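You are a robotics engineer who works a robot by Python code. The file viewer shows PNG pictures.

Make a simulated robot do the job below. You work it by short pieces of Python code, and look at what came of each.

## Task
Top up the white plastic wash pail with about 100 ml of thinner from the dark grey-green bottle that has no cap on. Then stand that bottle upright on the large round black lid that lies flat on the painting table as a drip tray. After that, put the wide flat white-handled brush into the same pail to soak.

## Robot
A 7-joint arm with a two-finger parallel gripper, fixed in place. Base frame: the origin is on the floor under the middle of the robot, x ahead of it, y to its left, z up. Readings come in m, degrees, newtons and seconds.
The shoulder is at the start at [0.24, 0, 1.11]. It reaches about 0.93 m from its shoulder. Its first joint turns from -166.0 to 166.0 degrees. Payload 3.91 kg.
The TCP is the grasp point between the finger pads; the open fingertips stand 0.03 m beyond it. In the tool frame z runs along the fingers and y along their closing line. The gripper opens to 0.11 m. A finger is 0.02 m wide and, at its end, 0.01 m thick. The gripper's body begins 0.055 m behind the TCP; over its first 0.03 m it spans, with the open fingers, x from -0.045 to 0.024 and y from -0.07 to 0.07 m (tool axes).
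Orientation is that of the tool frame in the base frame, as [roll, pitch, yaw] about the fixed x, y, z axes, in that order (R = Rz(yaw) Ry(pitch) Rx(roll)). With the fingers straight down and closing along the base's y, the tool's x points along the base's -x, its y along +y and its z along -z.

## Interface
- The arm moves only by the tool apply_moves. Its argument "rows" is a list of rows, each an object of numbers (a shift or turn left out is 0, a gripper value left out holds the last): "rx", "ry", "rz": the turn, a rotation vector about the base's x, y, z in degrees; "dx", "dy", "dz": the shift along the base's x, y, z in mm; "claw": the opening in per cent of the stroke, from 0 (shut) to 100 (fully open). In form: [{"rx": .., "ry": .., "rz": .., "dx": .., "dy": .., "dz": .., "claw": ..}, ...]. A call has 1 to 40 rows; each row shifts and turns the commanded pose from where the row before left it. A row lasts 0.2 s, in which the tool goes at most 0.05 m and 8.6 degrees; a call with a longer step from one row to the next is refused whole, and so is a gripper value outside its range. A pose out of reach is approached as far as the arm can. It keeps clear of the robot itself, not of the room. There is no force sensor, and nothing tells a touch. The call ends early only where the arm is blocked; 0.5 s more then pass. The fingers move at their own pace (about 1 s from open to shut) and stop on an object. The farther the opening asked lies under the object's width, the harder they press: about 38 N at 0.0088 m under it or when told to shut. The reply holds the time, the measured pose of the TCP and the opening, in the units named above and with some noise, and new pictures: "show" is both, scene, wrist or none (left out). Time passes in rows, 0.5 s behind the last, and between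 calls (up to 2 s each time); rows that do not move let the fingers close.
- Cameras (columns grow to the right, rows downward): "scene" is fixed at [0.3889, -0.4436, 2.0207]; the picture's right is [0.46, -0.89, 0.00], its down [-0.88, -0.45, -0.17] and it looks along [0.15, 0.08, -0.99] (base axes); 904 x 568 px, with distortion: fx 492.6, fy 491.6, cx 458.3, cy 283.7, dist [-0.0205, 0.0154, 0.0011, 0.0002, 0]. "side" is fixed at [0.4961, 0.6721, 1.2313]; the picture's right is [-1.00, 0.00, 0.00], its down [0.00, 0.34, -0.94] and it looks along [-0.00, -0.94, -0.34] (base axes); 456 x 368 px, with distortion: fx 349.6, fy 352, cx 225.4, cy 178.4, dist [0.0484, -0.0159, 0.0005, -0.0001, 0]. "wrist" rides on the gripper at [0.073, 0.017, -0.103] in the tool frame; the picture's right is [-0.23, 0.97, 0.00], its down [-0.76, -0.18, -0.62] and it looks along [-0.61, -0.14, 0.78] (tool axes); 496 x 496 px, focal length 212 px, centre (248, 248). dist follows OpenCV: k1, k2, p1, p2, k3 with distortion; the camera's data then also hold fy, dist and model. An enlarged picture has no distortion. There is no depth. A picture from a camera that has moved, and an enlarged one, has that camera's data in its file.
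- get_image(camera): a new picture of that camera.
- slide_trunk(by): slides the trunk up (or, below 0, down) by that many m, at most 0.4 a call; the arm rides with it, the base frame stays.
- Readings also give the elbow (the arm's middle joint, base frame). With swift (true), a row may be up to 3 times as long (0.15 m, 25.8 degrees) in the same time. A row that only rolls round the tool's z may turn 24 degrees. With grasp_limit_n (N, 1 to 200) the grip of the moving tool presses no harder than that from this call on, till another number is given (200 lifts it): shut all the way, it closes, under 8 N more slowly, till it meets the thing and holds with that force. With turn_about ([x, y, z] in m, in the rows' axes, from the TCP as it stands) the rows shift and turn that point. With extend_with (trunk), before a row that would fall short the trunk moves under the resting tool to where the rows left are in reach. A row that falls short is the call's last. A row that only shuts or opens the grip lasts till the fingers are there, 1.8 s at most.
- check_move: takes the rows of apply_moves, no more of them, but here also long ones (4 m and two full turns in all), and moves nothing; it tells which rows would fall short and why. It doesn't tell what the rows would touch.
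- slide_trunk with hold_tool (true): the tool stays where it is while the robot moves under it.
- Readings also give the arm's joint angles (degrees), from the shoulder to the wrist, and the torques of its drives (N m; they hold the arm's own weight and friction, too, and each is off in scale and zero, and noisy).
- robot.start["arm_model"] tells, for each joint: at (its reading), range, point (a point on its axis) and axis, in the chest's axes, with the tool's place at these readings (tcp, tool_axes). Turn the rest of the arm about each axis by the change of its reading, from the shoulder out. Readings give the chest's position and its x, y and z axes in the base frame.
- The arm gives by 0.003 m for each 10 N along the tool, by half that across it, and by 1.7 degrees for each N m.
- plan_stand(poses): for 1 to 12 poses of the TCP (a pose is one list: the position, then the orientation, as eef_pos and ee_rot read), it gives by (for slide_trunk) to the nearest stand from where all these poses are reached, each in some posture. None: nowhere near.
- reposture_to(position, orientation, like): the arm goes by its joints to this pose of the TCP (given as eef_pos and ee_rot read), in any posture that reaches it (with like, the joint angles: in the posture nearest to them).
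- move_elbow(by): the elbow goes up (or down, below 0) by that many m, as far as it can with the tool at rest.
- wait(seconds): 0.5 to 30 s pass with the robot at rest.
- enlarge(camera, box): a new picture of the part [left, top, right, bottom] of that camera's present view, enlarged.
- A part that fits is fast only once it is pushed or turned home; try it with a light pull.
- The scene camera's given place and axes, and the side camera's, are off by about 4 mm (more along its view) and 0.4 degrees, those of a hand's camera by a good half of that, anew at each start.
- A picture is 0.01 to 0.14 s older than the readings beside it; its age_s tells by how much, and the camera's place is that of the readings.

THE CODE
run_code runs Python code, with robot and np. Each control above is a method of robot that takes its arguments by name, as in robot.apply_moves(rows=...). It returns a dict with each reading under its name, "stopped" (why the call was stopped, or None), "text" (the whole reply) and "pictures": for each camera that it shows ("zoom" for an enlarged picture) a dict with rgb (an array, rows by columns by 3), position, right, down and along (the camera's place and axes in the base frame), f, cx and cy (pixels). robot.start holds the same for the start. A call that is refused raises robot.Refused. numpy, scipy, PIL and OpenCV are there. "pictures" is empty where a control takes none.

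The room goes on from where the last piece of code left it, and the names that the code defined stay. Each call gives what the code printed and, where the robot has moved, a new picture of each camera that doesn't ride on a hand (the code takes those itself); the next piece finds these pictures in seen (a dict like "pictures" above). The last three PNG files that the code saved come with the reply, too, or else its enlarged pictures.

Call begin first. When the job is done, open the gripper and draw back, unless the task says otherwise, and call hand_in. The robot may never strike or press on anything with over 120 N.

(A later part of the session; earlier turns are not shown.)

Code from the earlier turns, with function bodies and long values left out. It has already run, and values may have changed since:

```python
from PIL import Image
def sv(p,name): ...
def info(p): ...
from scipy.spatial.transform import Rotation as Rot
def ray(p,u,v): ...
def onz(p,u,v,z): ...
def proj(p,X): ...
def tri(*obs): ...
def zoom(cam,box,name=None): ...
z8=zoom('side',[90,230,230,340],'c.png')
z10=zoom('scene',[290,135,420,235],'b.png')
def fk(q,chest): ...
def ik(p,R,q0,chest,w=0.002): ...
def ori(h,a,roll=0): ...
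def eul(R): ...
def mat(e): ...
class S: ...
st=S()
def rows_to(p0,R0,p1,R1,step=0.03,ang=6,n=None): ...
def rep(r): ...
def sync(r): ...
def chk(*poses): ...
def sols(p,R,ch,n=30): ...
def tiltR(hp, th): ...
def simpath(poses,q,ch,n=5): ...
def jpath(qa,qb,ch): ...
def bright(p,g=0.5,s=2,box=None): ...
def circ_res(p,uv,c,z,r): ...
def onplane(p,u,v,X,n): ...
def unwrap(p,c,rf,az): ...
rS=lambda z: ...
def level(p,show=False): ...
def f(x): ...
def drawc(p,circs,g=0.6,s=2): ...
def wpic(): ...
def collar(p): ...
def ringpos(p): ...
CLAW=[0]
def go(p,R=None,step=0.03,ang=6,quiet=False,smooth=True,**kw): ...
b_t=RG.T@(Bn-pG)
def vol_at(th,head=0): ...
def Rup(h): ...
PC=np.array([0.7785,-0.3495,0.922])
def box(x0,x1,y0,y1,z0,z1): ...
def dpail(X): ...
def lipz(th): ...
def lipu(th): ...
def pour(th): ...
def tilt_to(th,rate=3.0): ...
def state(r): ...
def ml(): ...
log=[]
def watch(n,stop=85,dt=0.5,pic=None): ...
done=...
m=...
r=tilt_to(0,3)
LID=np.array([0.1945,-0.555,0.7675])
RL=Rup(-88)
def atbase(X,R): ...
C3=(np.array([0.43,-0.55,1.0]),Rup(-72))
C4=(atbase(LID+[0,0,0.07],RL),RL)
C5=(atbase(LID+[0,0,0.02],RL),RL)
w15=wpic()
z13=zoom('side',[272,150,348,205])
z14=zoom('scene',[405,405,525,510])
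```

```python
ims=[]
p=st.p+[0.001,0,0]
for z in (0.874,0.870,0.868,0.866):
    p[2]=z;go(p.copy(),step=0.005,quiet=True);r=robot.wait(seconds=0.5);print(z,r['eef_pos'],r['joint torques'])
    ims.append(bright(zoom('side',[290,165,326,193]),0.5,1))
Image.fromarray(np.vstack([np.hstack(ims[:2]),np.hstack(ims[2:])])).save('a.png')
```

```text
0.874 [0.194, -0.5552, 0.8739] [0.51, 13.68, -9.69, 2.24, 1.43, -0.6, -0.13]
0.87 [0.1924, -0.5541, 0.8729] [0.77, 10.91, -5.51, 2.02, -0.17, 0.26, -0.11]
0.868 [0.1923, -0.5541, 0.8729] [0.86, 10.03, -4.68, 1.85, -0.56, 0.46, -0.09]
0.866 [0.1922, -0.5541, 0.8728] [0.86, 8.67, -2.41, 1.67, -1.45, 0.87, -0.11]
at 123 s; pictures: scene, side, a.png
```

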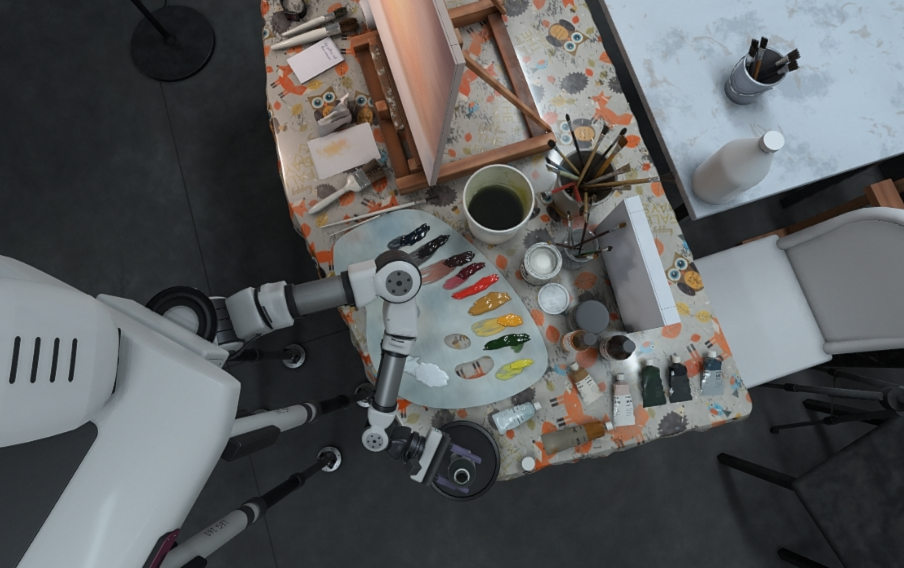

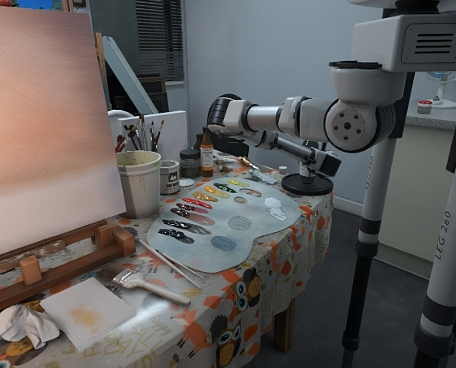

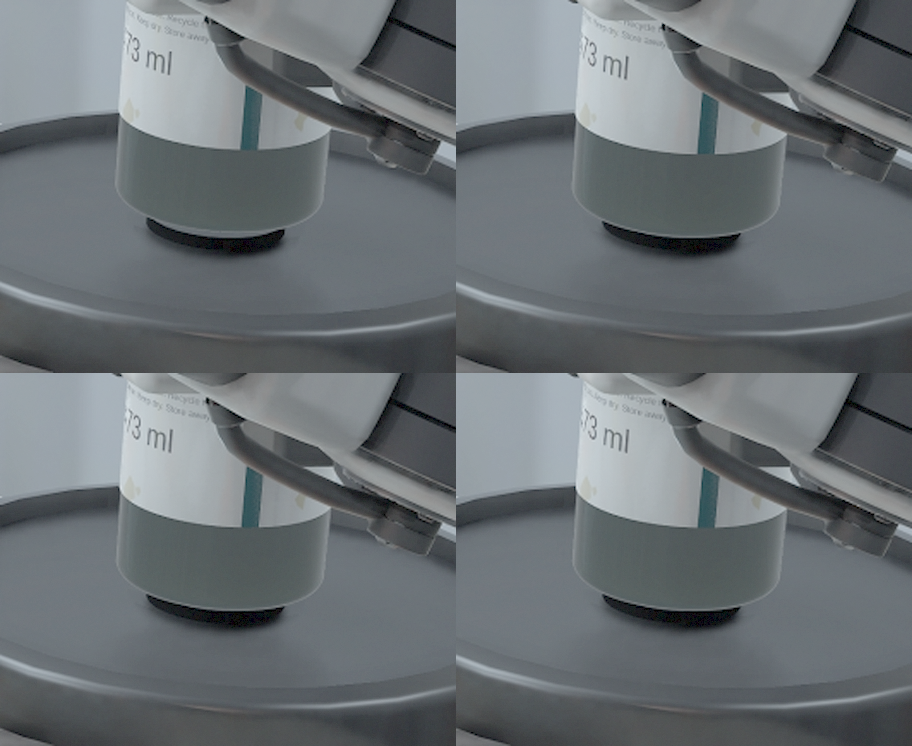

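```python
p[2]=0.872;go(p.copy(),step=0.003,quiet=True);r=robot.wait(seconds=0.5);print(r['eef_pos'],r['joint torques'])
r=robot.apply_moves(rows=[dict(claw=58)]);rep(r)
r=robot.wait(seconds=0.7)
i1=bright(zoom('side',[290,165,326,193]),0.5,1)
CLAW[0]=100
r=robot.apply_moves(rows=[dict(claw=100)]);rep(r)
Image.fromarray(bright(wpic(),0.6,1)).save('b.png')
back=-st.R[:,2].copy();back[2]=0;back/=np.linalg.norm(back)
chk((st.p+0.075*back+[0,0,0.005],st.R),(st.p+0.08*back+[0.1,0,0.1],st.R))
go(st.p+0.075*back+[0,0,0.005],step=0.015)
i2=bright(zoom('side',[290,165,326,193]),0.5,1)
Image.fromarray(np.hstack([i1,i2])).save('a.png')
Image.fromarray(bright(wpic(),0.6,2)).save('c.png')
```

```text
[0.1923, -0.5541, 0.8731] [0.19, 12.87, -9.13, 2.34, 1.08, -0.43, -0.12]
t 125.5 pos [0.1922, -0.5539, 0.8724] rot [-176.4, -81.9, -91.4] w 0.0634 q [40.6, 86.1, 122.5, 121.8, 18.4, -78.3, 66.8] elb [0.4904, -0.2544, 1.0633] chest 1.1067 stop None
t 127.2 pos [0.1923, -0.554, 0.8727] rot [-176.3, -81.9, -91.5] w 0.1101 q [40.6, 86.1, 122.5, 121.8, 18.4, -78.3, 66.8] elb [0.4904, -0.2544, 1.0633] chest 1.1068 stop None
every row is in reach
t 129.3 pos [0.1915, -0.4794, 0.8764] rot [-176.3, -81.9, -91.5] w 0.1101 q [37.0, 85.8, 126.7, 134.0, 22.4, -87.8, 68.5] elb [0.5081, -0.2344, 1.0567] chest 1.1046 stop None
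  err mm [-0.7  0.4 -0.6] deg [ 0.2  -0.12  0.22]
at 129 s; pictures: scene, side, b.png, a.png, c.png
```

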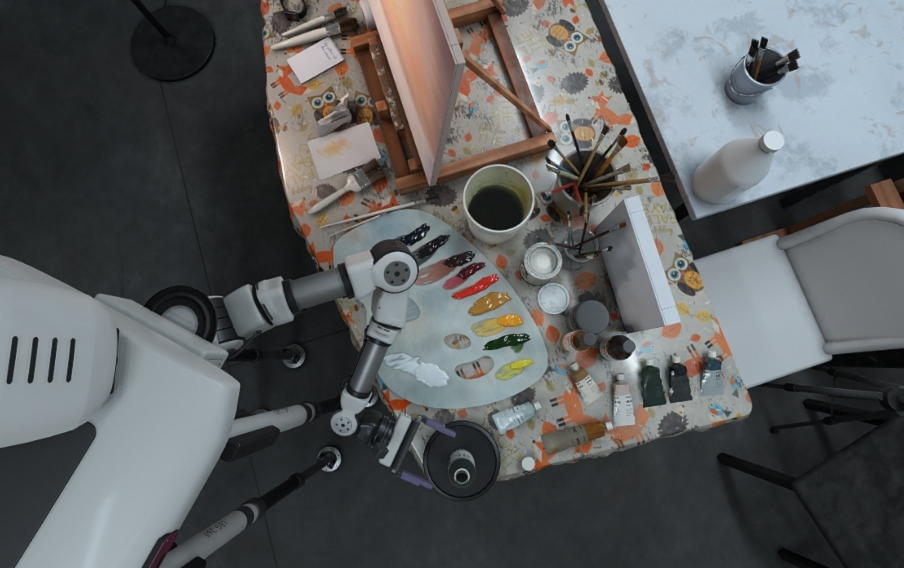

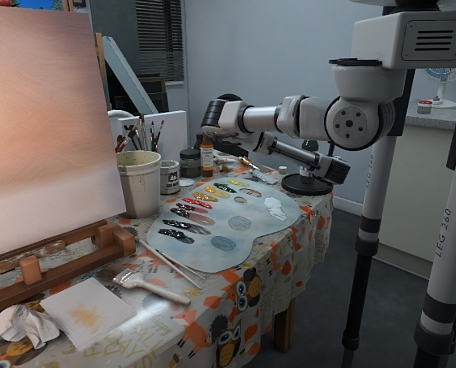

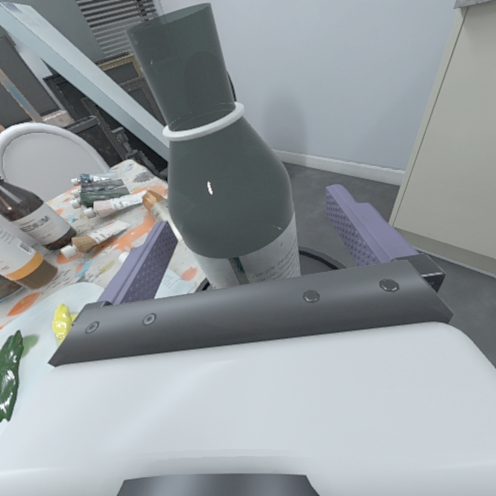

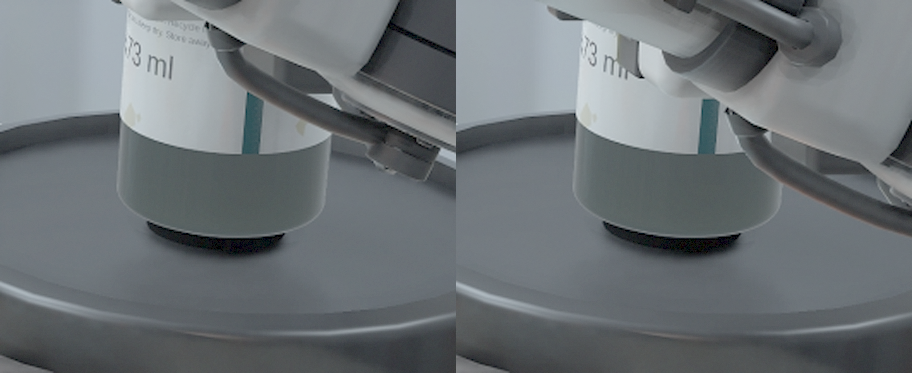

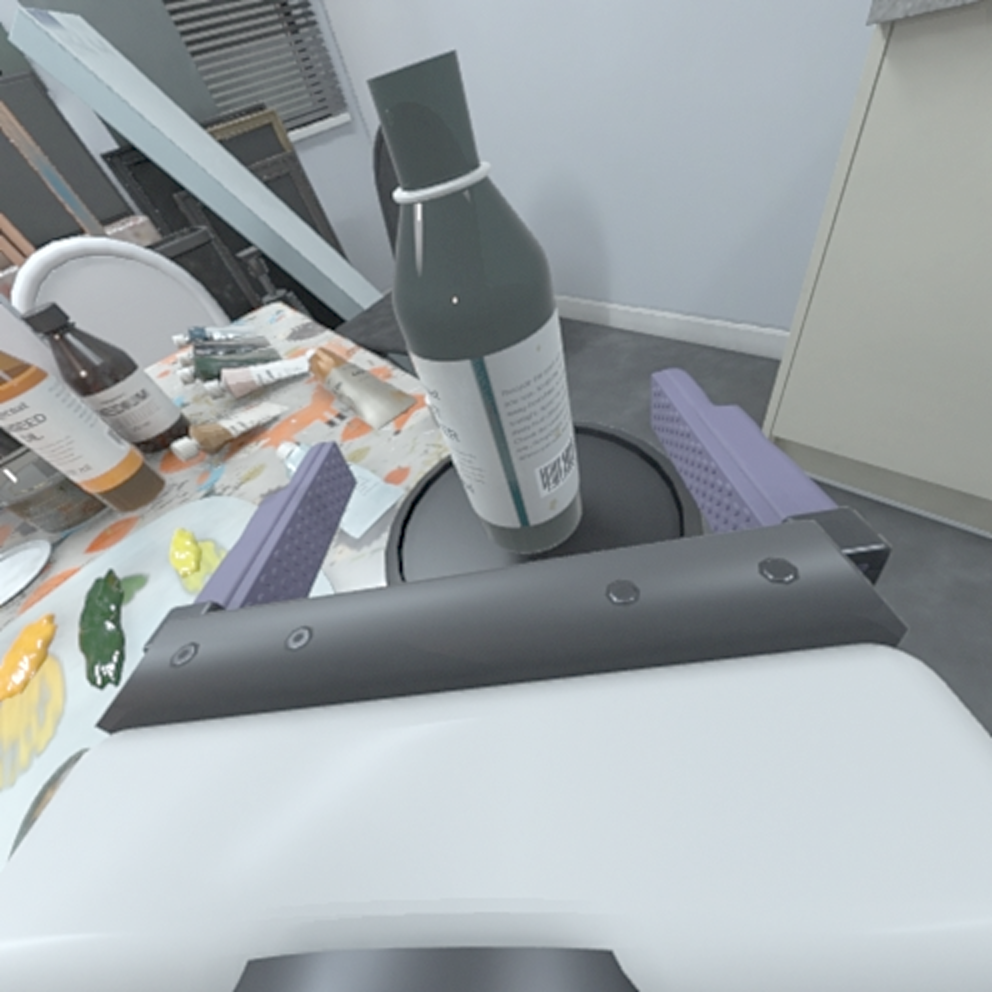

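```python
go(st.p+[0.005,0.005,0.14],step=0.025)
E1=tri((z10,193,443),(z8,324,243));E2=tri((z10,488,247),(z8,112,160));print(E1,E2)
for n,(u,v) in dict(end=(190,445),neck=(400,312),ferr=(488,247),tip=(600,178)).items(): print(n,onz(z10,u,v,0.76))
V1=(np.array([0.40,-0.50,1.02]),ori(-70,25));V2=(np.array([0.60,-0.28,0.95]),ori(-45,45));V3=(np.array([0.62,-0.05,0.90]),ori(-35,50));V4=(np.array([0.585,0.095,0.86]),ori(-29,48))
chk(V1,V2,V3,V4)
q=np.array(st.r['joint angles']);ch=np.array(st.r['chest position'])
simpath([(st.p,st.R),V1,V2,V3,V4,(np.array([0.60,0.09,0.78]),ori(-29,45))],q,ch)
```

```text
t 131.2 pos [0.1977, -0.4744, 1.0159] rot [-176.3, -81.8, -91.3] w 0.1101 q [30.7, 98.9, 104.9, 145.3, -0.2, -86.1, 75.1] elb [0.5312, -0.2142, 1.1475] chest 1.101 stop None
  err mm [ 0.5  0.4 -1.1] deg [ 0.3  -0.12  0.42]
(array([0.5701, 0.0988, 0.7622]), [0.0035, 0.0035]) (array([0.7186, 0.0209, 0.7666]), [0.0024, 0.0024])
end [0.5725 0.1007 0.76  ]
neck [0.6752 0.0452 0.76  ]
ferr [0.7228 0.0239 0.76  ]
tip [ 0.7779 -0.0069  0.76  ]
would fall short: row 3 (row 3: joint 4 at its end (1 is at the shoulder); short by 0.106 m and 5.0 degrees; another posture of the arm reaches the last pose; with extend_with the robot looks for a place from which the rows are in reach)
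[ 30.  99. 105. 145.   0. -85.  75.] 0.0 [ 0.5312 -0.2094  1.1482]
[  7. 107.  96. 135. -28. -65.  83.] 0.0 elb [ 0.5789 -0.0746  1.2024] wr [ 0.3365 -0.3254  1.1066]
[-33. 113. 100. 140. -47. -51.  94.] 0.0 elb [0.5374 0.1523 1.2382] wr [ 0.4975 -0.1775  1.0949]
[-70. 119. 111. 146. -42. -30. 107.] 0.0 elb [0.3788 0.2914 1.263 ] wr [0.5121 0.0256 1.057 ]
[-93. 117. 122. 144. -30. -14. 117.] 0.0 elb [0.2498 0.329  1.25  ] wr [0.465  0.1615 1.0123]
[-92.  99. 130. 136. -20. -19. 122.] 0.0 elb [0.2548 0.3595 1.1334] wr [0.4732 0.1603 0.9249]
at 131 s; pictures: scene, side
```

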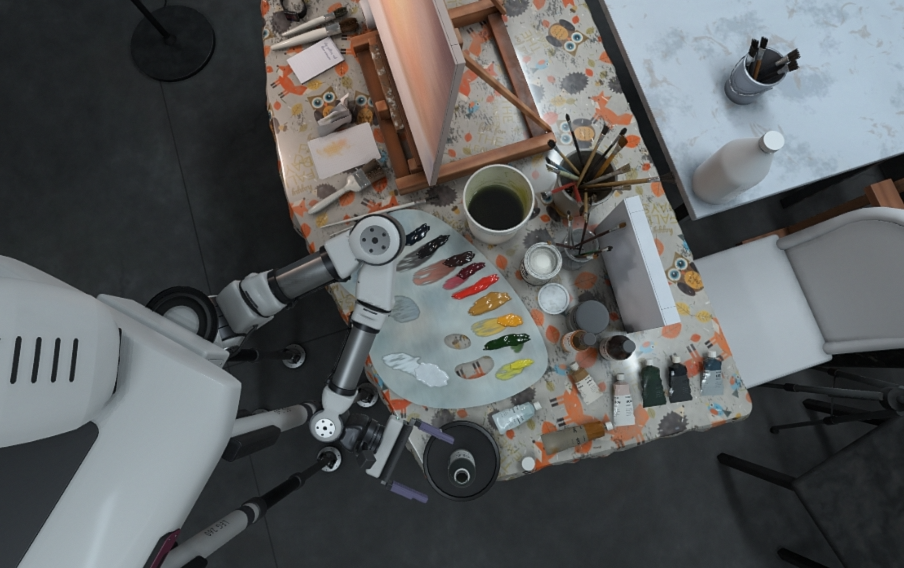

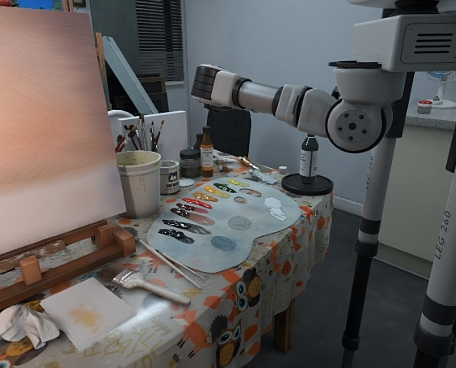

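```python
go(*V1)
r=robot.slide_trunk(by=0.05,hold_tool=True);rep(r);st.r=r
V2=(np.array([0.62,-0.28,0.98]),ori(-45,55));V3=(np.array([0.635,-0.05,0.89]),ori(-35,62));V4=(np.array([0.61,0.085,0.85]),ori(-29,58));V5=(np.array([0.595,0.09,0.78]),ori(-29,48))
chk(V2,V3,V4,V5)
q=np.array(st.r['joint angles']);ch=np.array(st.r['chest position'])
simpath([(st.p,st.R),V2,V3,V4,V5],q,ch)
```

```text
t 133.5 pos [0.3993, -0.4998, 1.0214] rot [-179.7, -65.1, -70.3] w 0.1101 q [7.1, 107.1, 97.2, 135.1, -27.6, -65.2, 82.1] elb [0.578, -0.0803, 1.2058] chest 1.1061 stop None
  err mm [-0.7  0.2  1.4] deg [-0.05 -0.15 -0.03]
t 134.9 pos [0.3988, -0.5013, 1.0185] rot [-179.7, -65.0, -70.4] w 0.1101 q [9.4, 101.5, 105.0, 134.4, -17.9, -66.9, 79.4] elb [0.5837, -0.0888, 1.2236] chest 1.1594 stop None
every row is in reach
[  9. 102. 105. 134. -18. -67.  79.] 0.0 [ 0.5851 -0.0898  1.2229]
[-28. 119. 106. 132. -62. -44. 102.] 0.0 elb [0.5403 0.1192 1.3239] wr [ 0.5369 -0.1968  1.1479]
[-55. 118. 123. 137. -52. -31. 112.] 0.0 elb [0.4503 0.2525 1.3129] wr [0.5562 0.0052 1.071 ]
[-77. 113. 131. 136. -37. -21. 118.] 0.0 elb [0.3438 0.3252 1.2815] wr [0.515  0.1377 1.0238]
[-90.  92. 135. 131. -16. -22. 124.] 0.0 elb [0.2682 0.3612 1.1472] wr [0.475  0.1565 0.9323]
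at 135 s; pictures: scene, side
```

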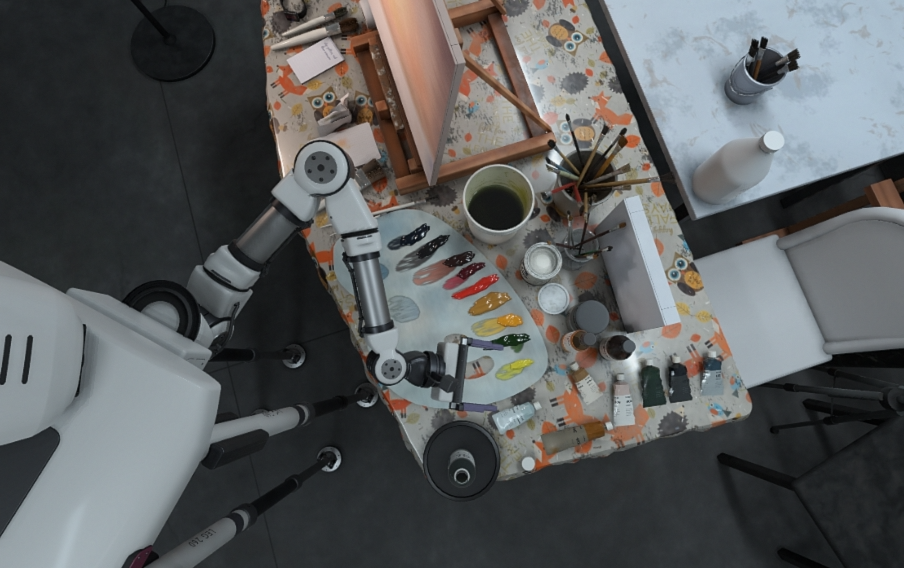

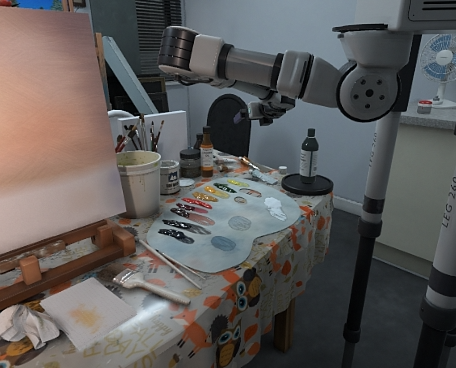

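```python
CLAW[0]=48
go(*V2);go(*V3,step=0.025)
wb1=wpic()
go(*V4,step=0.025)
wb2=wpic()
Image.fromarray(bright(wb1,0.7,2)).save('a.png');Image.fromarray(bright(wb2,0.7,2)).save('b.png')
```

```text
t 137.9 pos [0.618, -0.2807, 0.9799] rot [-180.0, -34.8, -45.0] w 0.0531 q [-30.3, 107.2, 100.4, 132.3, -61.4, -54.4, 109.1] elb [0.5558, 0.1441, 1.2616] chest 1.1604 stop None
  err mm [-2.  -0.7 -0.1] deg [ 0.14  0.14 -0.  ]
t 140.8 pos [0.6359, -0.0505, 0.8904] rot [-179.9, -27.7, -35.2] w 0.0531 q [-61.3, 107.6, 115.5, 137.0, -57.3, -40.7, 124.4] elb [0.4328, 0.2891, 1.2575] chest 1.1604 stop None
  err mm [ 0.9 -0.5  0.4] deg [ 0.24  0.19 -0.15]
t 142.8 pos [0.6081, 0.0835, 0.8497] rot [180.0, -31.8, -28.9] w 0.0531 q [-82.1, 108.2, 125.2, 136.4, -47.9, -26.2, 132.8] elb [0.3178, 0.3414, 1.2501] chest 1.1558 stop None
  err mm [-1.9 -1.5 -0.3] deg [0.1  0.18 0.1 ]
at 143 s; pictures: scene, side, a.png, b.png
```

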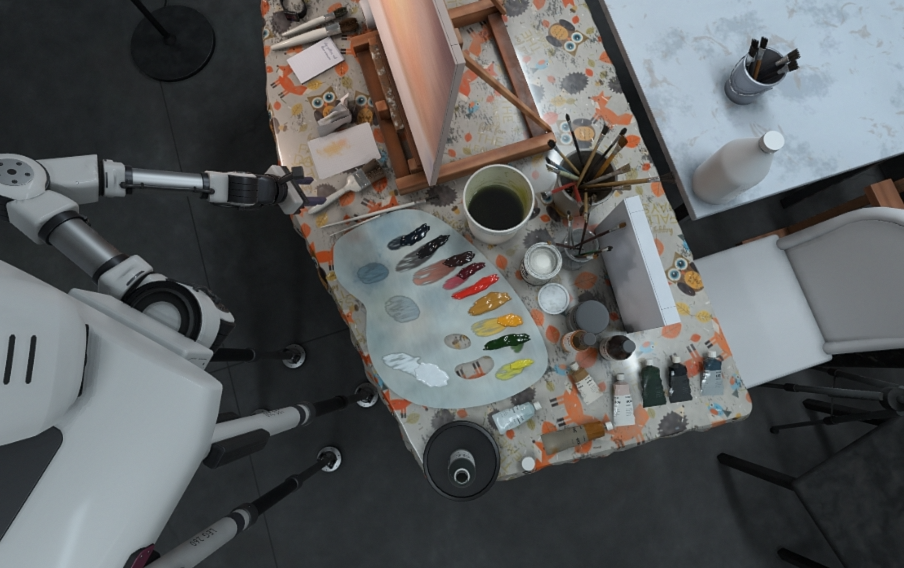

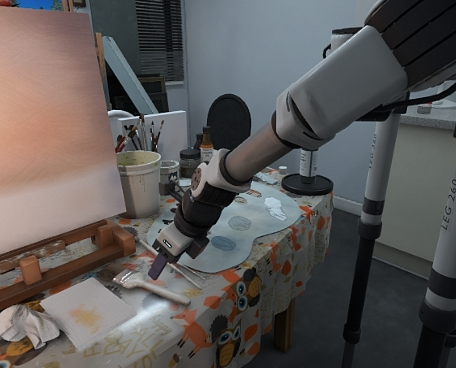

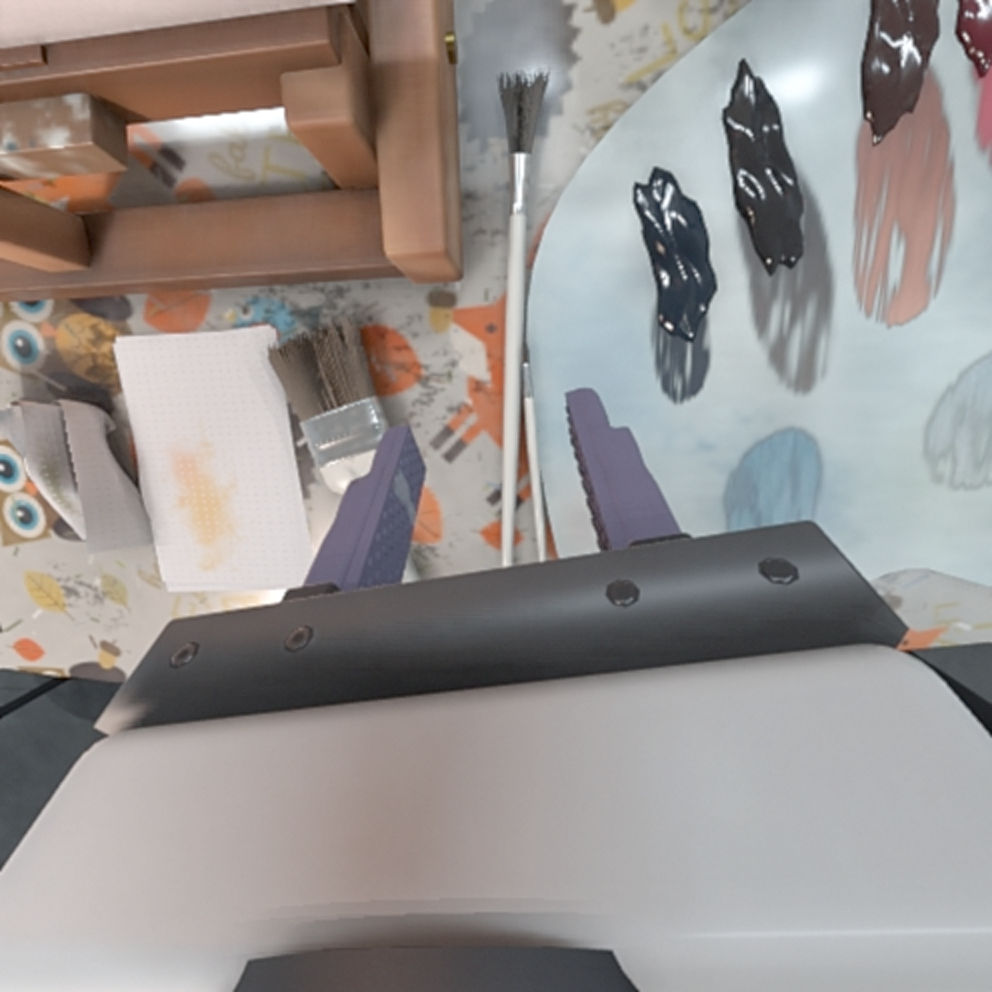

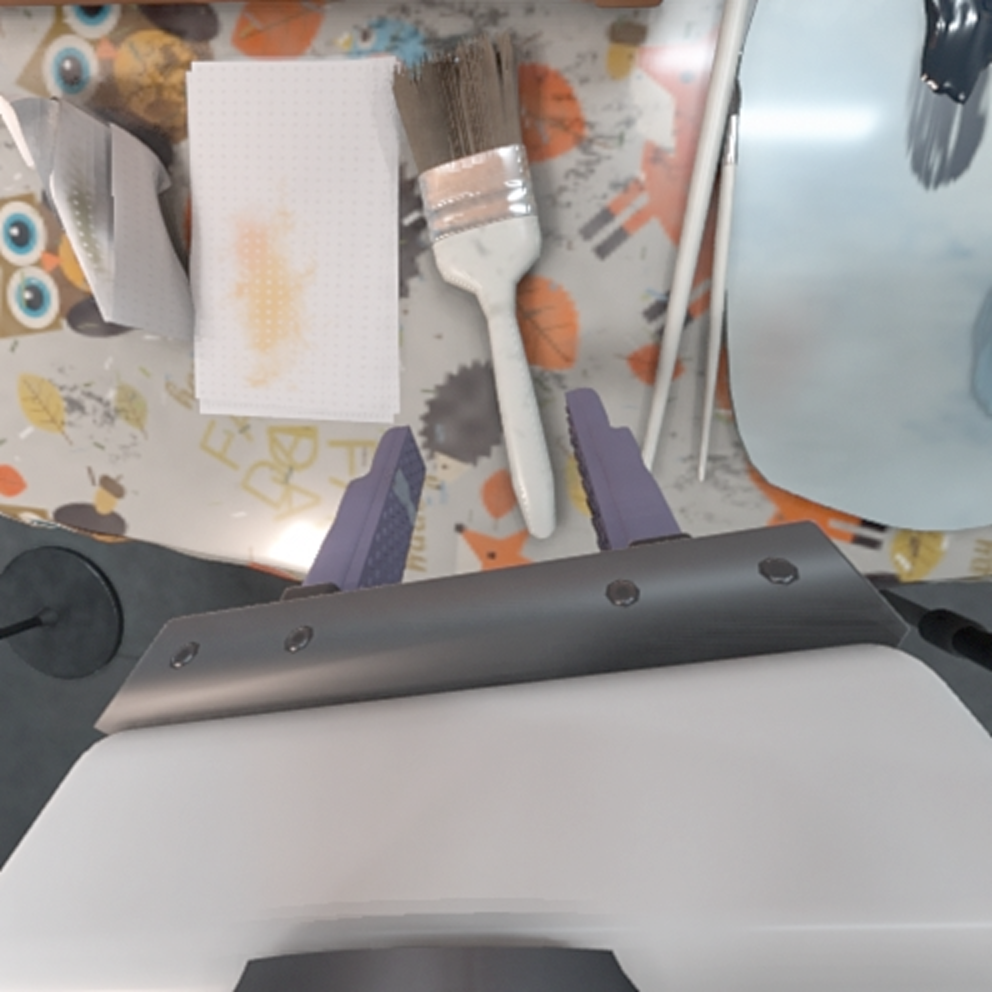

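```python
for n,a_,b_ in (('paper',(116,338),(190,62)),('paper2',(165,590),(201,413)),('ferL',(303,421),(420,176)),('ferR',(376,398),(521,145)),('acorn',(441,297),(625,32)),('owl',(24,345),(68,72))):
    print(n,tri((wb1,a_[0]/2,a_[1]/2),(wb2,b_[0]/2,b_[1]/2)))
for n,(u,v) in dict(end=(543,536),h1=(533,480),hL=(513,480),hR=(552,480),h2=(515,390),neck=(499,300),fer=(471,160),tip=(455,48),tipL=(396,66),tipR=(512,33)).items(): print(n,onz(wb2,u/2,v/2,0.759))
print(tri((wb2,543/2,533/2),(z8,326,243)),tri((wb2,543/2,533/2),(z10,190,445)))
z15=zoom('side',[135,250,215,315],'a.png')
```

```text
paper (array([0.8745, 0.0819, 0.7505]), [0.0001, 0.0001])
paper2 (array([0.7489, 0.2081, 0.748 ]), [0.0014, 0.0014])
ferL (array([0.7431, 0.031 , 0.7602]), [0.0001, 0.0001])
ferR (array([ 0.718 , -0.0122,  0.7612]), [0.001, 0.001])
acorn (array([ 0.7298, -0.0824,  0.7467]), [0.0003, 0.0003])
owl (array([0.9299, 0.1372, 0.7447]), [0.0004, 0.0004])
end [0.5697 0.0969 0.759 ]
h1 [0.5956 0.0824 0.759 ]
hL [0.6021 0.0903 0.759 ]
hR [0.5894 0.0749 0.759 ]
h2 [0.6363 0.0606 0.759 ]
neck [0.6745 0.039  0.759 ]
fer [0.7318 0.0083 0.759 ]
tip [ 0.7729 -0.0169  0.759 ]
tipL [0.7875 0.0078 0.759 ]
tipR [ 0.7586 -0.0393  0.759 ]
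(array([0.5683, 0.0955, 0.7582]), [0.0025, 0.0025]) (array([0.5718, 0.0953, 0.7702]), [0.0013, 0.0013])
at 143 s; pictures: a.png
```

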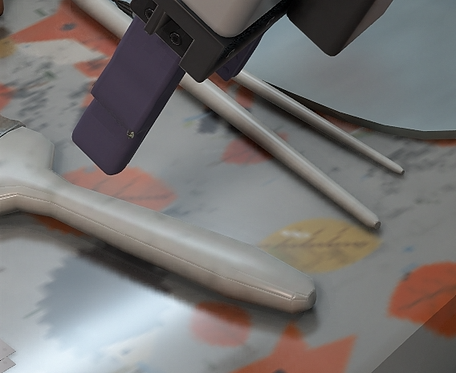

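```python
BE=np.array([0.5697,0.0969,0.756]);BT=np.array([0.7729,-0.0169,0.756]);bd=(BT-BE)/np.linalg.norm(BT-BE)
hb=np.degrees(np.arctan2(bd[1],bd[0]));RB=ori(hb,48)
GP=BE+0.042*bd;T=GP-0.013*bd
go([T[0],T[1],0.81],RB,step=0.015)
ims=[]
for z in (0.79,0.783,0.780):
    go([T[0],T[1],z],RB,step=0.007,quiet=True);r=robot.wait(seconds=0.5);print(z,r['eef_pos'],r['joint torques'])
wb3=wpic();Image.fromarray(bright(wb3,0.8,2)).save('a.png')
z15=zoom('side',[145,265,205,315]);Image.fromarray(bright(z15,0.7,2)).save('b.png')
```

```text
t 144.1 pos [0.5921, 0.0817, 0.8088] rot [-179.8, -41.5, -29.0] w 0.0531 q [-92.8, 92.6, 129.4, 135.8, -28.6, -25.5, 134.4] elb [0.2466, 0.3622, 1.1472] chest 1.1558 stop None
  err mm [-2.9 -1.  -1.2] deg [0.37 0.36 0.38]
0.79 [0.5922, 0.0836, 0.789] [0.41, 10.88, -7.06, 3.95, 0.2, 0.69, -0.16]
0.783 [0.5935, 0.0824, 0.7834] [0.43, 10.91, -7.01, 4.09, 0.13, 0.72, -0.13]
0.78 [0.5955, 0.0822, 0.7807] [0.43, 10.81, -6.95, 4.13, 0.14, 0.72, -0.12]
at 148 s; pictures: scene, side, a.png, b.png
```

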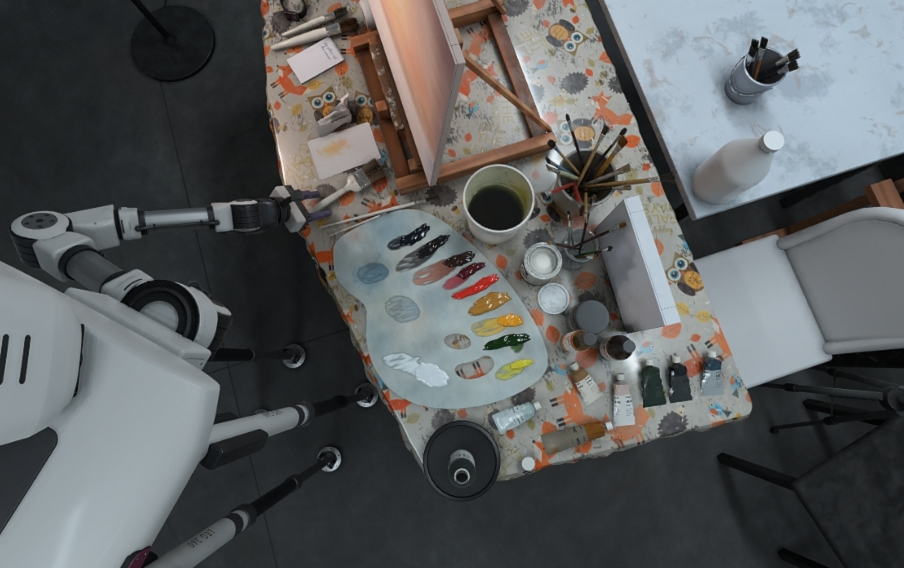

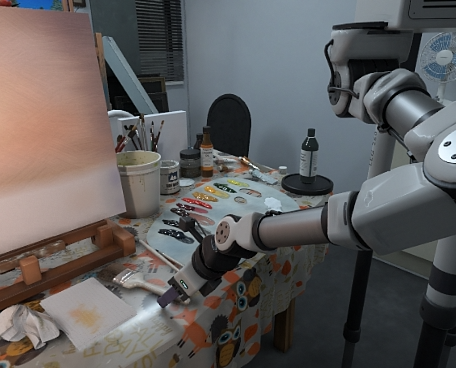

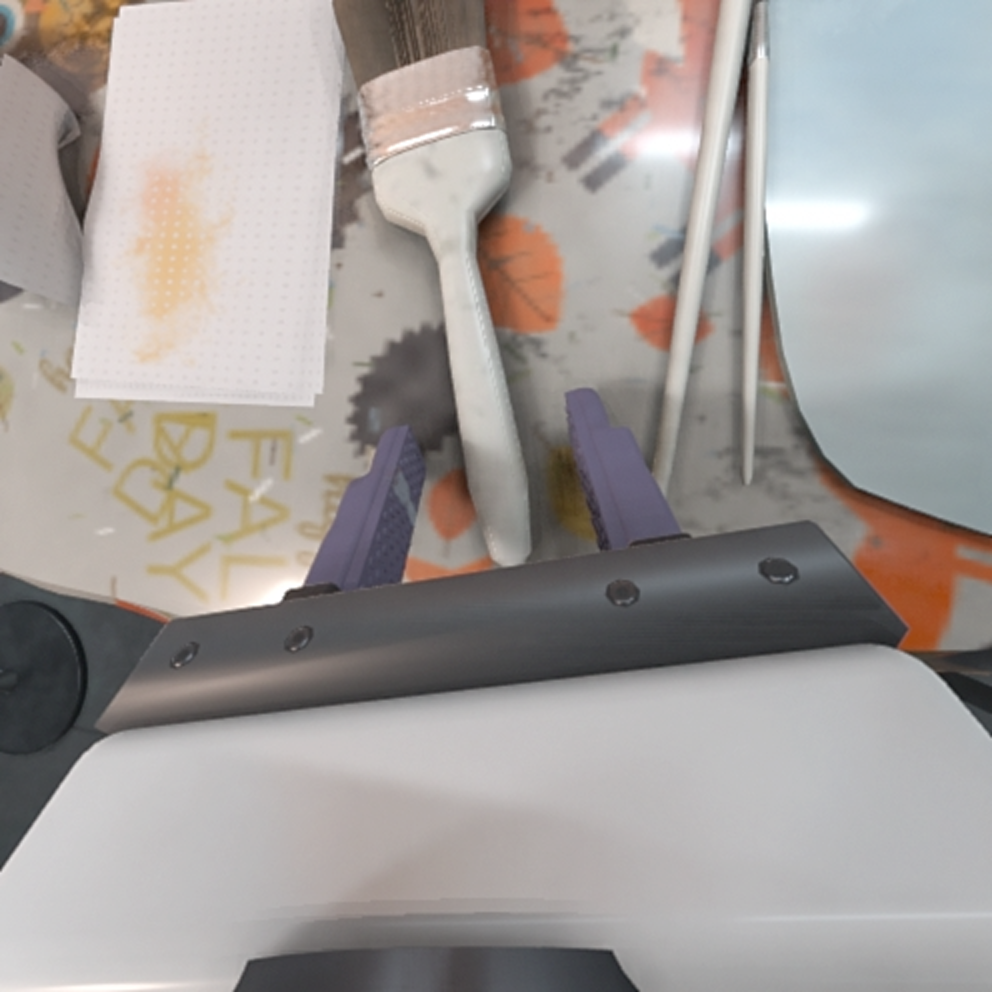

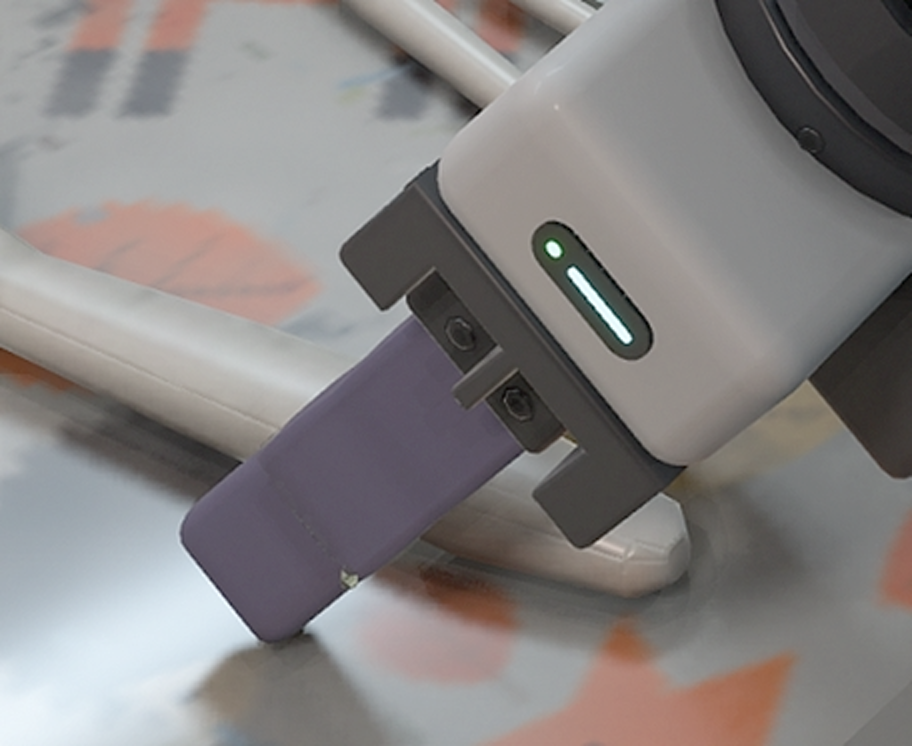

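```python
r=robot.apply_moves(rows=[dict(claw=28)]);rep(r)
CLAW[0]=0
r=robot.apply_moves(rows=[dict(claw=0)]);rep(r)
r=robot.wait(seconds=1.0);rep(r);print(r['joint torques'])
pB=np.array(r['eef_pos']);RBm=mat(r['ee_rot'])
wb4=wpic()
go(st.p+[0,0,0.012],step=0.004);r=robot.wait(seconds=0.7);print(r['width'])
wb5=wpic()
Image.fromarray(np.hstack([bright(wb4,0.8,1),bright(wb5,0.8,1)])).save('a.png')
z15=zoom('side',[100,250,210,320]);Image.fromarray(bright(z15,0.7,2)).save('b.png')
```

```text
t 149.2 pos [0.5955, 0.0822, 0.7807] rot [-179.9, -41.6, -28.9] w 0.0313 q [-93.1, 86.9, 132.3, 131.6, -26.0, -25.5, 137.3] elb [0.2453, 0.3609, 1.1184] chest 1.1636 stop None
t 150.0 pos [0.5954, 0.0822, 0.7807] rot [-179.9, -41.6, -29.0] w 0.0189 q [-93.1, 86.9, 132.3, 131.6, -25.9, -25.4, 137.3] elb [0.2453, 0.3609, 1.1184] chest 1.1636 stop None
t 151.0 pos [0.5955, 0.0822, 0.7807] rot [-179.9, -41.6, -29.0] w 0.0189 q [-93.1, 86.9, 132.3, 131.6, -26.0, -25.4, 137.3] elb [0.2453, 0.3609, 1.1184] chest 1.1636 stop None
[0.39, 10.4, -7.18, 3.96, 0.16, 0.66, -0.14]
t 152.5 pos [0.5921, 0.0819, 0.7917] rot [-179.8, -41.9, -29.2] w 0.0189 q [-93.4, 88.1, 131.6, 133.0, -26.3, -25.6, 136.7] elb [0.247, 0.3609, 1.127] chest 1.1635 stop None
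  err mm [-2.9 -0.8 -0.3] deg [0.18 0.01 0.18]
0.0189
at 153 s; pictures: scene, side, a.png, b.png
```

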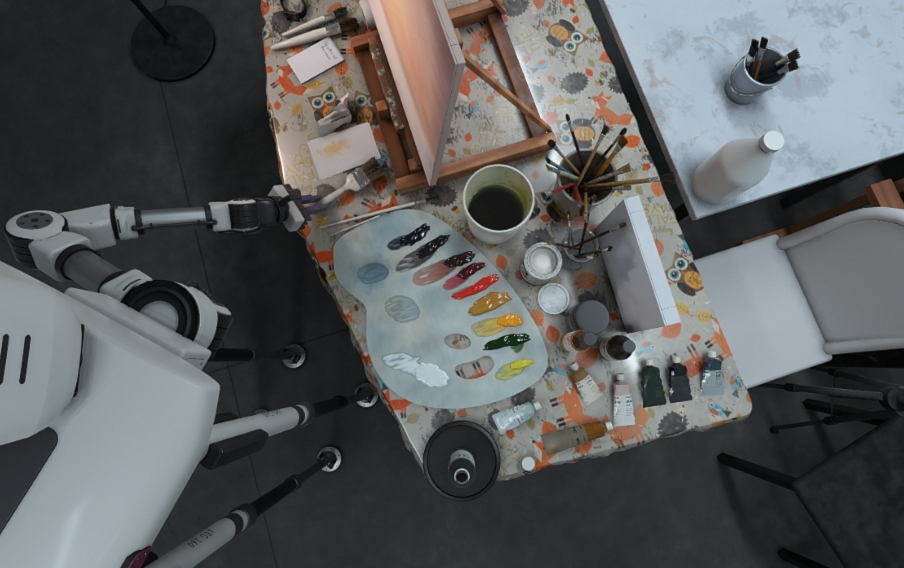

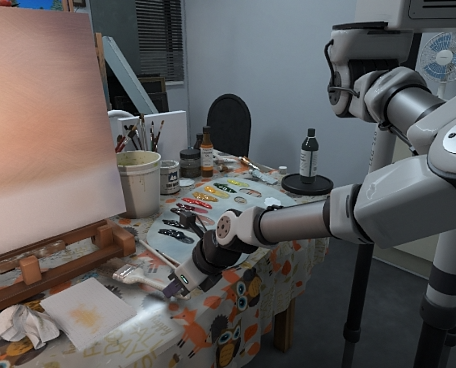

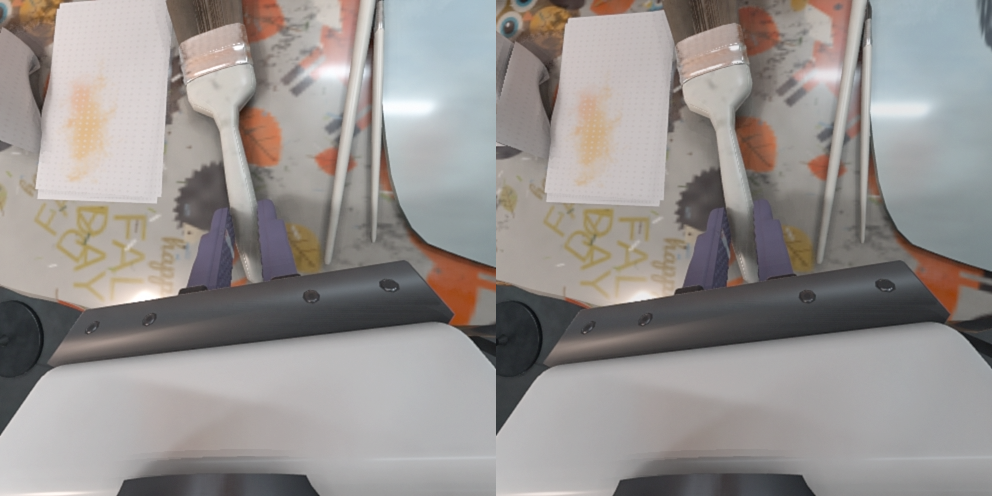

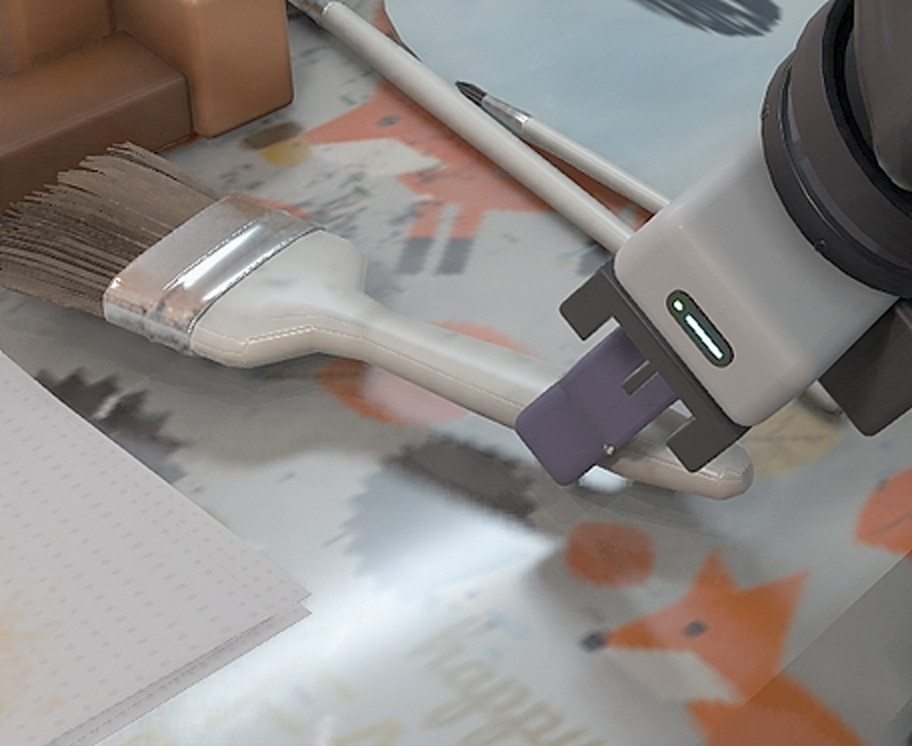

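```python
BT[2]=BE[2]=0.7585
tip_t=RBm.T@(BT-pB);end_t=RBm.T@(BE-pB);d_t=(tip_t-end_t)/np.linalg.norm(tip_t-end_t);print(tip_t,end_t,np.degrees(np.arccos(d_t[2])))
brush=np.array([end_t+s*(tip_t-end_t)+np.array([0,w*(0.03 if s>0.52 else 0.01),0]) for s in np.linspace(0,1,20) for w in (-1,0,1)])
hand2=np.vstack([box(-.011,.011,-.032,.032,-.055,.03),box(-.045,.024,-.07,.07,-.12,-.055),box(.05,.1,-.005,.04,-.13,-.08)])
HI=-12;ui=np.array([np.cos(np.radians(HI)),np.sin(np.radians(HI)),0])
gam=np.degrees(np.arccos(d_t[2]))
def ins(u,z,lean):
    R=ori(HI,90-gam-lean,-180);L=PC+u*ui;L[2]=z;return L-R@tip_t,R
W=[(np.array([0.595,0.088,0.86]),ori(hb,50)),(np.array([0.58,0.06,0.96]),ori(-55,72)),(np.array([0.575,-0.15,1.06]),ori(-70,72)),(np.array([0.48,-0.38,1.12]),ori(-60,55)),
   (np.array([0.48,-0.38,1.12]),ori(-60,50,-90)),(np.array([0.49,-0.38,1.14]),ori(-55,45,-180)),(np.array([0.60,-0.35,1.17]),ori(-25,35,-180)),ins(0.015,0.965,15),ins(0.025,0.89,18),ins(0.045,0.80,20),ins(0.045,0.757,20)]
def dcanvas(X):
    e=np.stack([0.765+(X[:,2]-0.835)*0.06,-0.172-(X[:,2]-0.835)*0.12],1);d=X[:,:2]-e;t=np.clip(d@[0.75,0.66],0,None)
    return np.linalg.norm(d-np.outer(t,[0.75,0.66]),axis=1).min()
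def dwall(X):
    r=np.linalg.norm(X[:,:2]-PC[:2],axis=1);rw=0.067+(np.clip(X[:,2],0.75,0.922)-0.75)/0.172*0.014
    return np.hypot(np.clip(abs(r-rw)-0.003,0,None),np.clip(X[:,2]-PC[2],0,None)).min()
p0,R0=st.p,st.R
for p1,R1 in W:
    rv=Rot.from_matrix(R1@R0.T).as_rotvec();o=[]
    for s in np.linspace(0,1,11):
        p=p0+(p1-p0)*s;R=Rot.from_rotvec(rv*s).as_matrix()@R0;Xb=brush@R.T+p;Xh=hand2@R.T+p;X=np.vstack([Xb,Xh])
        o.append([dcanvas(X),dwall(Xb),dwall(Xh),np.linalg.norm(X-[0.71,-0.49,1.02],axis=1).min(),np.linalg.norm(X-[0.81,-0.44,0.99],axis=1).min(),np.linalg.norm(X-[0.572,-0.668,0.95],axis=1).min(),X[:,2].min()])
    print('tcp',p1,'tip',p1+R1@tip_t,np.round(np.min(o,0),3));p0,R0=p1,R1
chk(*W)
simpath([(st.p,st.R)]+W,np.array(st.r['joint angles']),np.array(st.r['chest position']))
```

```text
[0.1372 0.0009 0.1515] [-0.0369 -0.0004 -0.0031] 48.401148573239524
tcp [0.595 0.088 0.86 ] tip [ 0.7712 -0.0118  0.8321] [0.093 0.235 0.345 0.492 0.435 0.667 0.762]
tcp [0.58 0.06 0.96] tip [ 0.6809 -0.0858  0.8583] [0.104 0.195 0.33  0.423 0.393 0.579 0.83 ]
tcp [ 0.575 -0.15   1.06 ] tip [ 0.6348 -0.3169  0.9583] [0.081 0.052 0.204 0.199 0.201 0.343 0.858]
tcp [ 0.48 -0.38  1.12] tip [ 0.5788 -0.5531  1.0746] [0.144 0.053 0.197 0.091 0.174 0.161 0.958]
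tcp [ 0.48 -0.38  1.12] tip [ 0.6479 -0.3964  1.0045] [0.232 0.088 0.248 0.068 0.156 0.161 0.985]
tcp [ 0.49 -0.38  1.14] tip [ 0.4966 -0.3877  0.9358] [0.23  0.088 0.255 0.09  0.156 0.274 0.93 ]
tcp [ 0.6  -0.35  1.17] tip [ 0.6415 -0.3683  0.9707] [0.186 0.063 0.231 0.129 0.184 0.266 0.936]
tcp [ 0.7206 -0.3381  1.1555] tip [ 0.7932 -0.3526  0.965 ] [0.093 0.045 0.202 0.103 0.066 0.279 0.965]
tcp [ 0.7207 -0.3382  1.0764] tip [ 0.803  -0.3547  0.89  ] [0.093 0.036 0.13  0.124 0.066 0.311 0.89 ]
tcp [ 0.7339 -0.341   0.9834] tip [ 0.8225 -0.3589  0.8   ] [0.093 0.014 0.054 0.094 0.075 0.286 0.8  ]
tcp [ 0.7339 -0.341   0.9404] tip [ 0.8225 -0.3589  0.757 ] [0.093 0.01  0.015 0.091 0.08  0.284 0.757]
would fall short: row 2, 3 (row 2: the arm would meet the robot's body; short by 0.045 m and 14.0 degrees; another posture of the arm reaches the last pose; with extend_with the robot looks for a place from which the rows are in reach)
[-93.  89. 131. 132. -27. -25. 137.] 0.0 [0.2471 0.3593 1.131 ]
[-92. 102. 125. 139. -37. -23. 134.] 0.0 elb [0.258  0.3564 1.2169] wr [0.48   0.1524 1.017 ]
[-82. 120. 106. 143. -90. -41. 172.] 3.82 elb [0.3188 0.3083 1.3334] wr [0.5252 0.0792 1.1443]
[-51.  91.  73. 135. -98. -84. 165.] 0.0 elb [0.4913 0.2578 1.1793] wr [ 0.5533 -0.0904  1.2549]
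[-13. 103.  73. 133. -80. -77. 115.] 0.0 elb [0.5862 0.0421 1.2554] wr [ 0.4212 -0.2781  1.2879]
[-11.  92.  69. 136. -70. -86.  26.] 0.0 elb [0.5984 0.0323 1.1878] wr [ 0.4141 -0.2659  1.277 ]
[  -3.   78.   61.  136.  -58. -102.  -61.] 0.0 elb [ 0.5957 -0.0111  1.1044] wr [ 0.4069 -0.2612  1.285 ]
[  -7.   83.   64.  130.  -42. -110.  -74.] 0.0 elb [0.5993 0.0109 1.1331] wr [ 0.4478 -0.279   1.2876]
[ -11.   83.   72.  118.  -26. -101.  -74.] 0.0 elb [0.5971 0.0374 1.1293] wr [ 0.5413 -0.3     1.2474]
[-14.  77.  83. 120. -15. -97. -80.] 0.0 elb [0.5887 0.0518 1.0874] wr [ 0.537  -0.2991  1.1585]
[-16.  71.  95. 116.  -3. -89. -85.] 0.0 elb [0.5755 0.0591 1.045 ] wr [ 0.5475 -0.3013  1.0589]
[-16.  68.  99. 113.   2. -87. -88.] 0.0 elb [0.5682 0.0597 1.0264] wr [ 0.5475 -0.3013  1.0159]
at 153 s; pictures: scene, side
```

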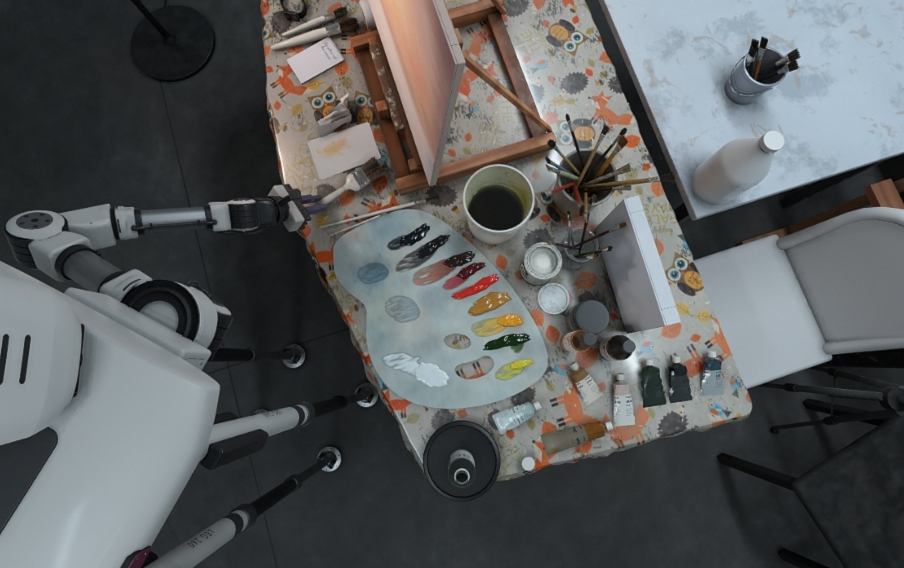

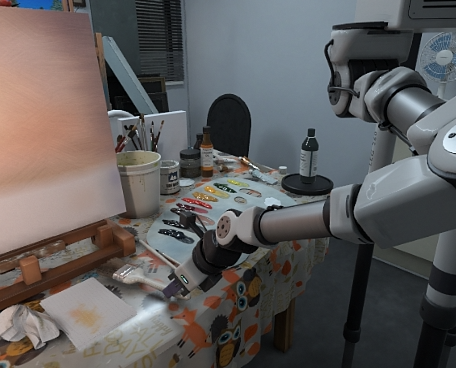

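```python
def clear(W):
    p0,R0=st.p,st.R
    for p1,R1 in W:
        rv=Rot.from_matrix(R1@R0.T).as_rotvec();o=[]
        for s in np.linspace(0,1,11):
            p=p0+(p1-p0)*s;R=Rot.from_rotvec(rv*s).as_matrix()@R0;Xb=brush@R.T+p;Xh=hand2@R.T+p;X=np.vstack([Xb,Xh])
            o.append([dcanvas(X),dwall(Xb),dwall(Xh),np.linalg.norm(X-[0.71,-0.49,1.02],axis=1).min(),np.linalg.norm(X-[0.81,-0.44,0.99],axis=1).min(),np.linalg.norm(X-[0.572,-0.668,0.95],axis=1).min(),X[:,2].min()])
        print('tcp',p1,'tip',p1+R1@tip_t,np.round(np.min(o,0),3));p0,R0=p1,R1
W=[(np.array([0.597,0.086,0.855]),ori(hb,50)),(np.array([0.61,0.02,0.89]),ori(-48,57)),(np.array([0.615,-0.06,0.92]),ori(-62,58)),(np.array([0.585,-0.19,1.01]),ori(-68,57)),(np.array([0.47,-0.38,1.11]),ori(-62,52))]+W[4:]
clear(W[:6]);chk(*W)
simpath([(st.p,st.R)]+W[:5],np.array(st.r['joint angles']),np.array(st.r['chest position']))
for n,a_,b_ in (('easel corner top',(wb1,420/2,252/2),(z10,690,255)),('block',(wb1,285/2,75/2),(z10,752,140))): print(n,tri(a_,b_))
```

```text
tcp [0.597 0.086 0.855] tip [ 0.7732 -0.0138  0.8271] [0.093 0.234 0.345 0.492 0.435 0.667 0.762]
tcp [0.61 0.02 0.89] tip [ 0.7415 -0.1275  0.8377] [0.049 0.133 0.287 0.388 0.342 0.552 0.825]
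tcp [ 0.615 -0.06   0.92 ] tip [ 0.7065 -0.2341  0.8642] [0.019 0.057 0.225 0.289 0.263 0.442 0.838]
tcp [ 0.585 -0.19   1.01 ] tip [ 0.6582 -0.3736  0.9577] [0.051 0.002 0.147 0.142 0.15  0.289 0.864]
tcp [ 0.47 -0.38  1.11] tip [ 0.5637 -0.5583  1.0751] [0.14  0.037 0.147 0.08  0.148 0.161 0.958]
tcp [ 0.48 -0.38  1.12] tip [ 0.6479 -0.3964  1.0045] [0.232 0.088 0.248 0.069 0.156 0.161 0.985]
every row is in reach
[-93.  89. 131. 132. -27. -25. 137.] 0.0 [0.2471 0.3593 1.131 ]
[-91. 101. 126. 138. -37. -24. 134.] 0.0 elb [0.2604 0.3573 1.2093] wr [0.482  0.1504 1.012 ]
[-68. 122. 129. 137. -54. -10. 138.] 0.0 elb [0.3816 0.284  1.3348] wr [0.5353 0.103  1.0619]
[-59. 124. 123. 136. -89. -12. 172.] 0.02 elb [0.4225 0.2497 1.349 ] wr [0.5638 0.0358 1.0937]
[-52. 124. 100. 139. -94. -27. 158.] 0.0 elb [0.4526 0.2153 1.3597] wr [ 0.5432 -0.0864  1.1819]
[-18. 124.  82. 136. -82. -53. 108.] 0.0 elb [0.5307 0.0585 1.3691] wr [ 0.4108 -0.2685  1.2715]
easel corner top (array([ 0.737, -0.085,  0.815]), [0.0104, 0.0104])
block (array([ 0.7943, -0.0934,  0.8454]), [0.0061, 0.0061])
at 153 s; pictures: scene, side
```

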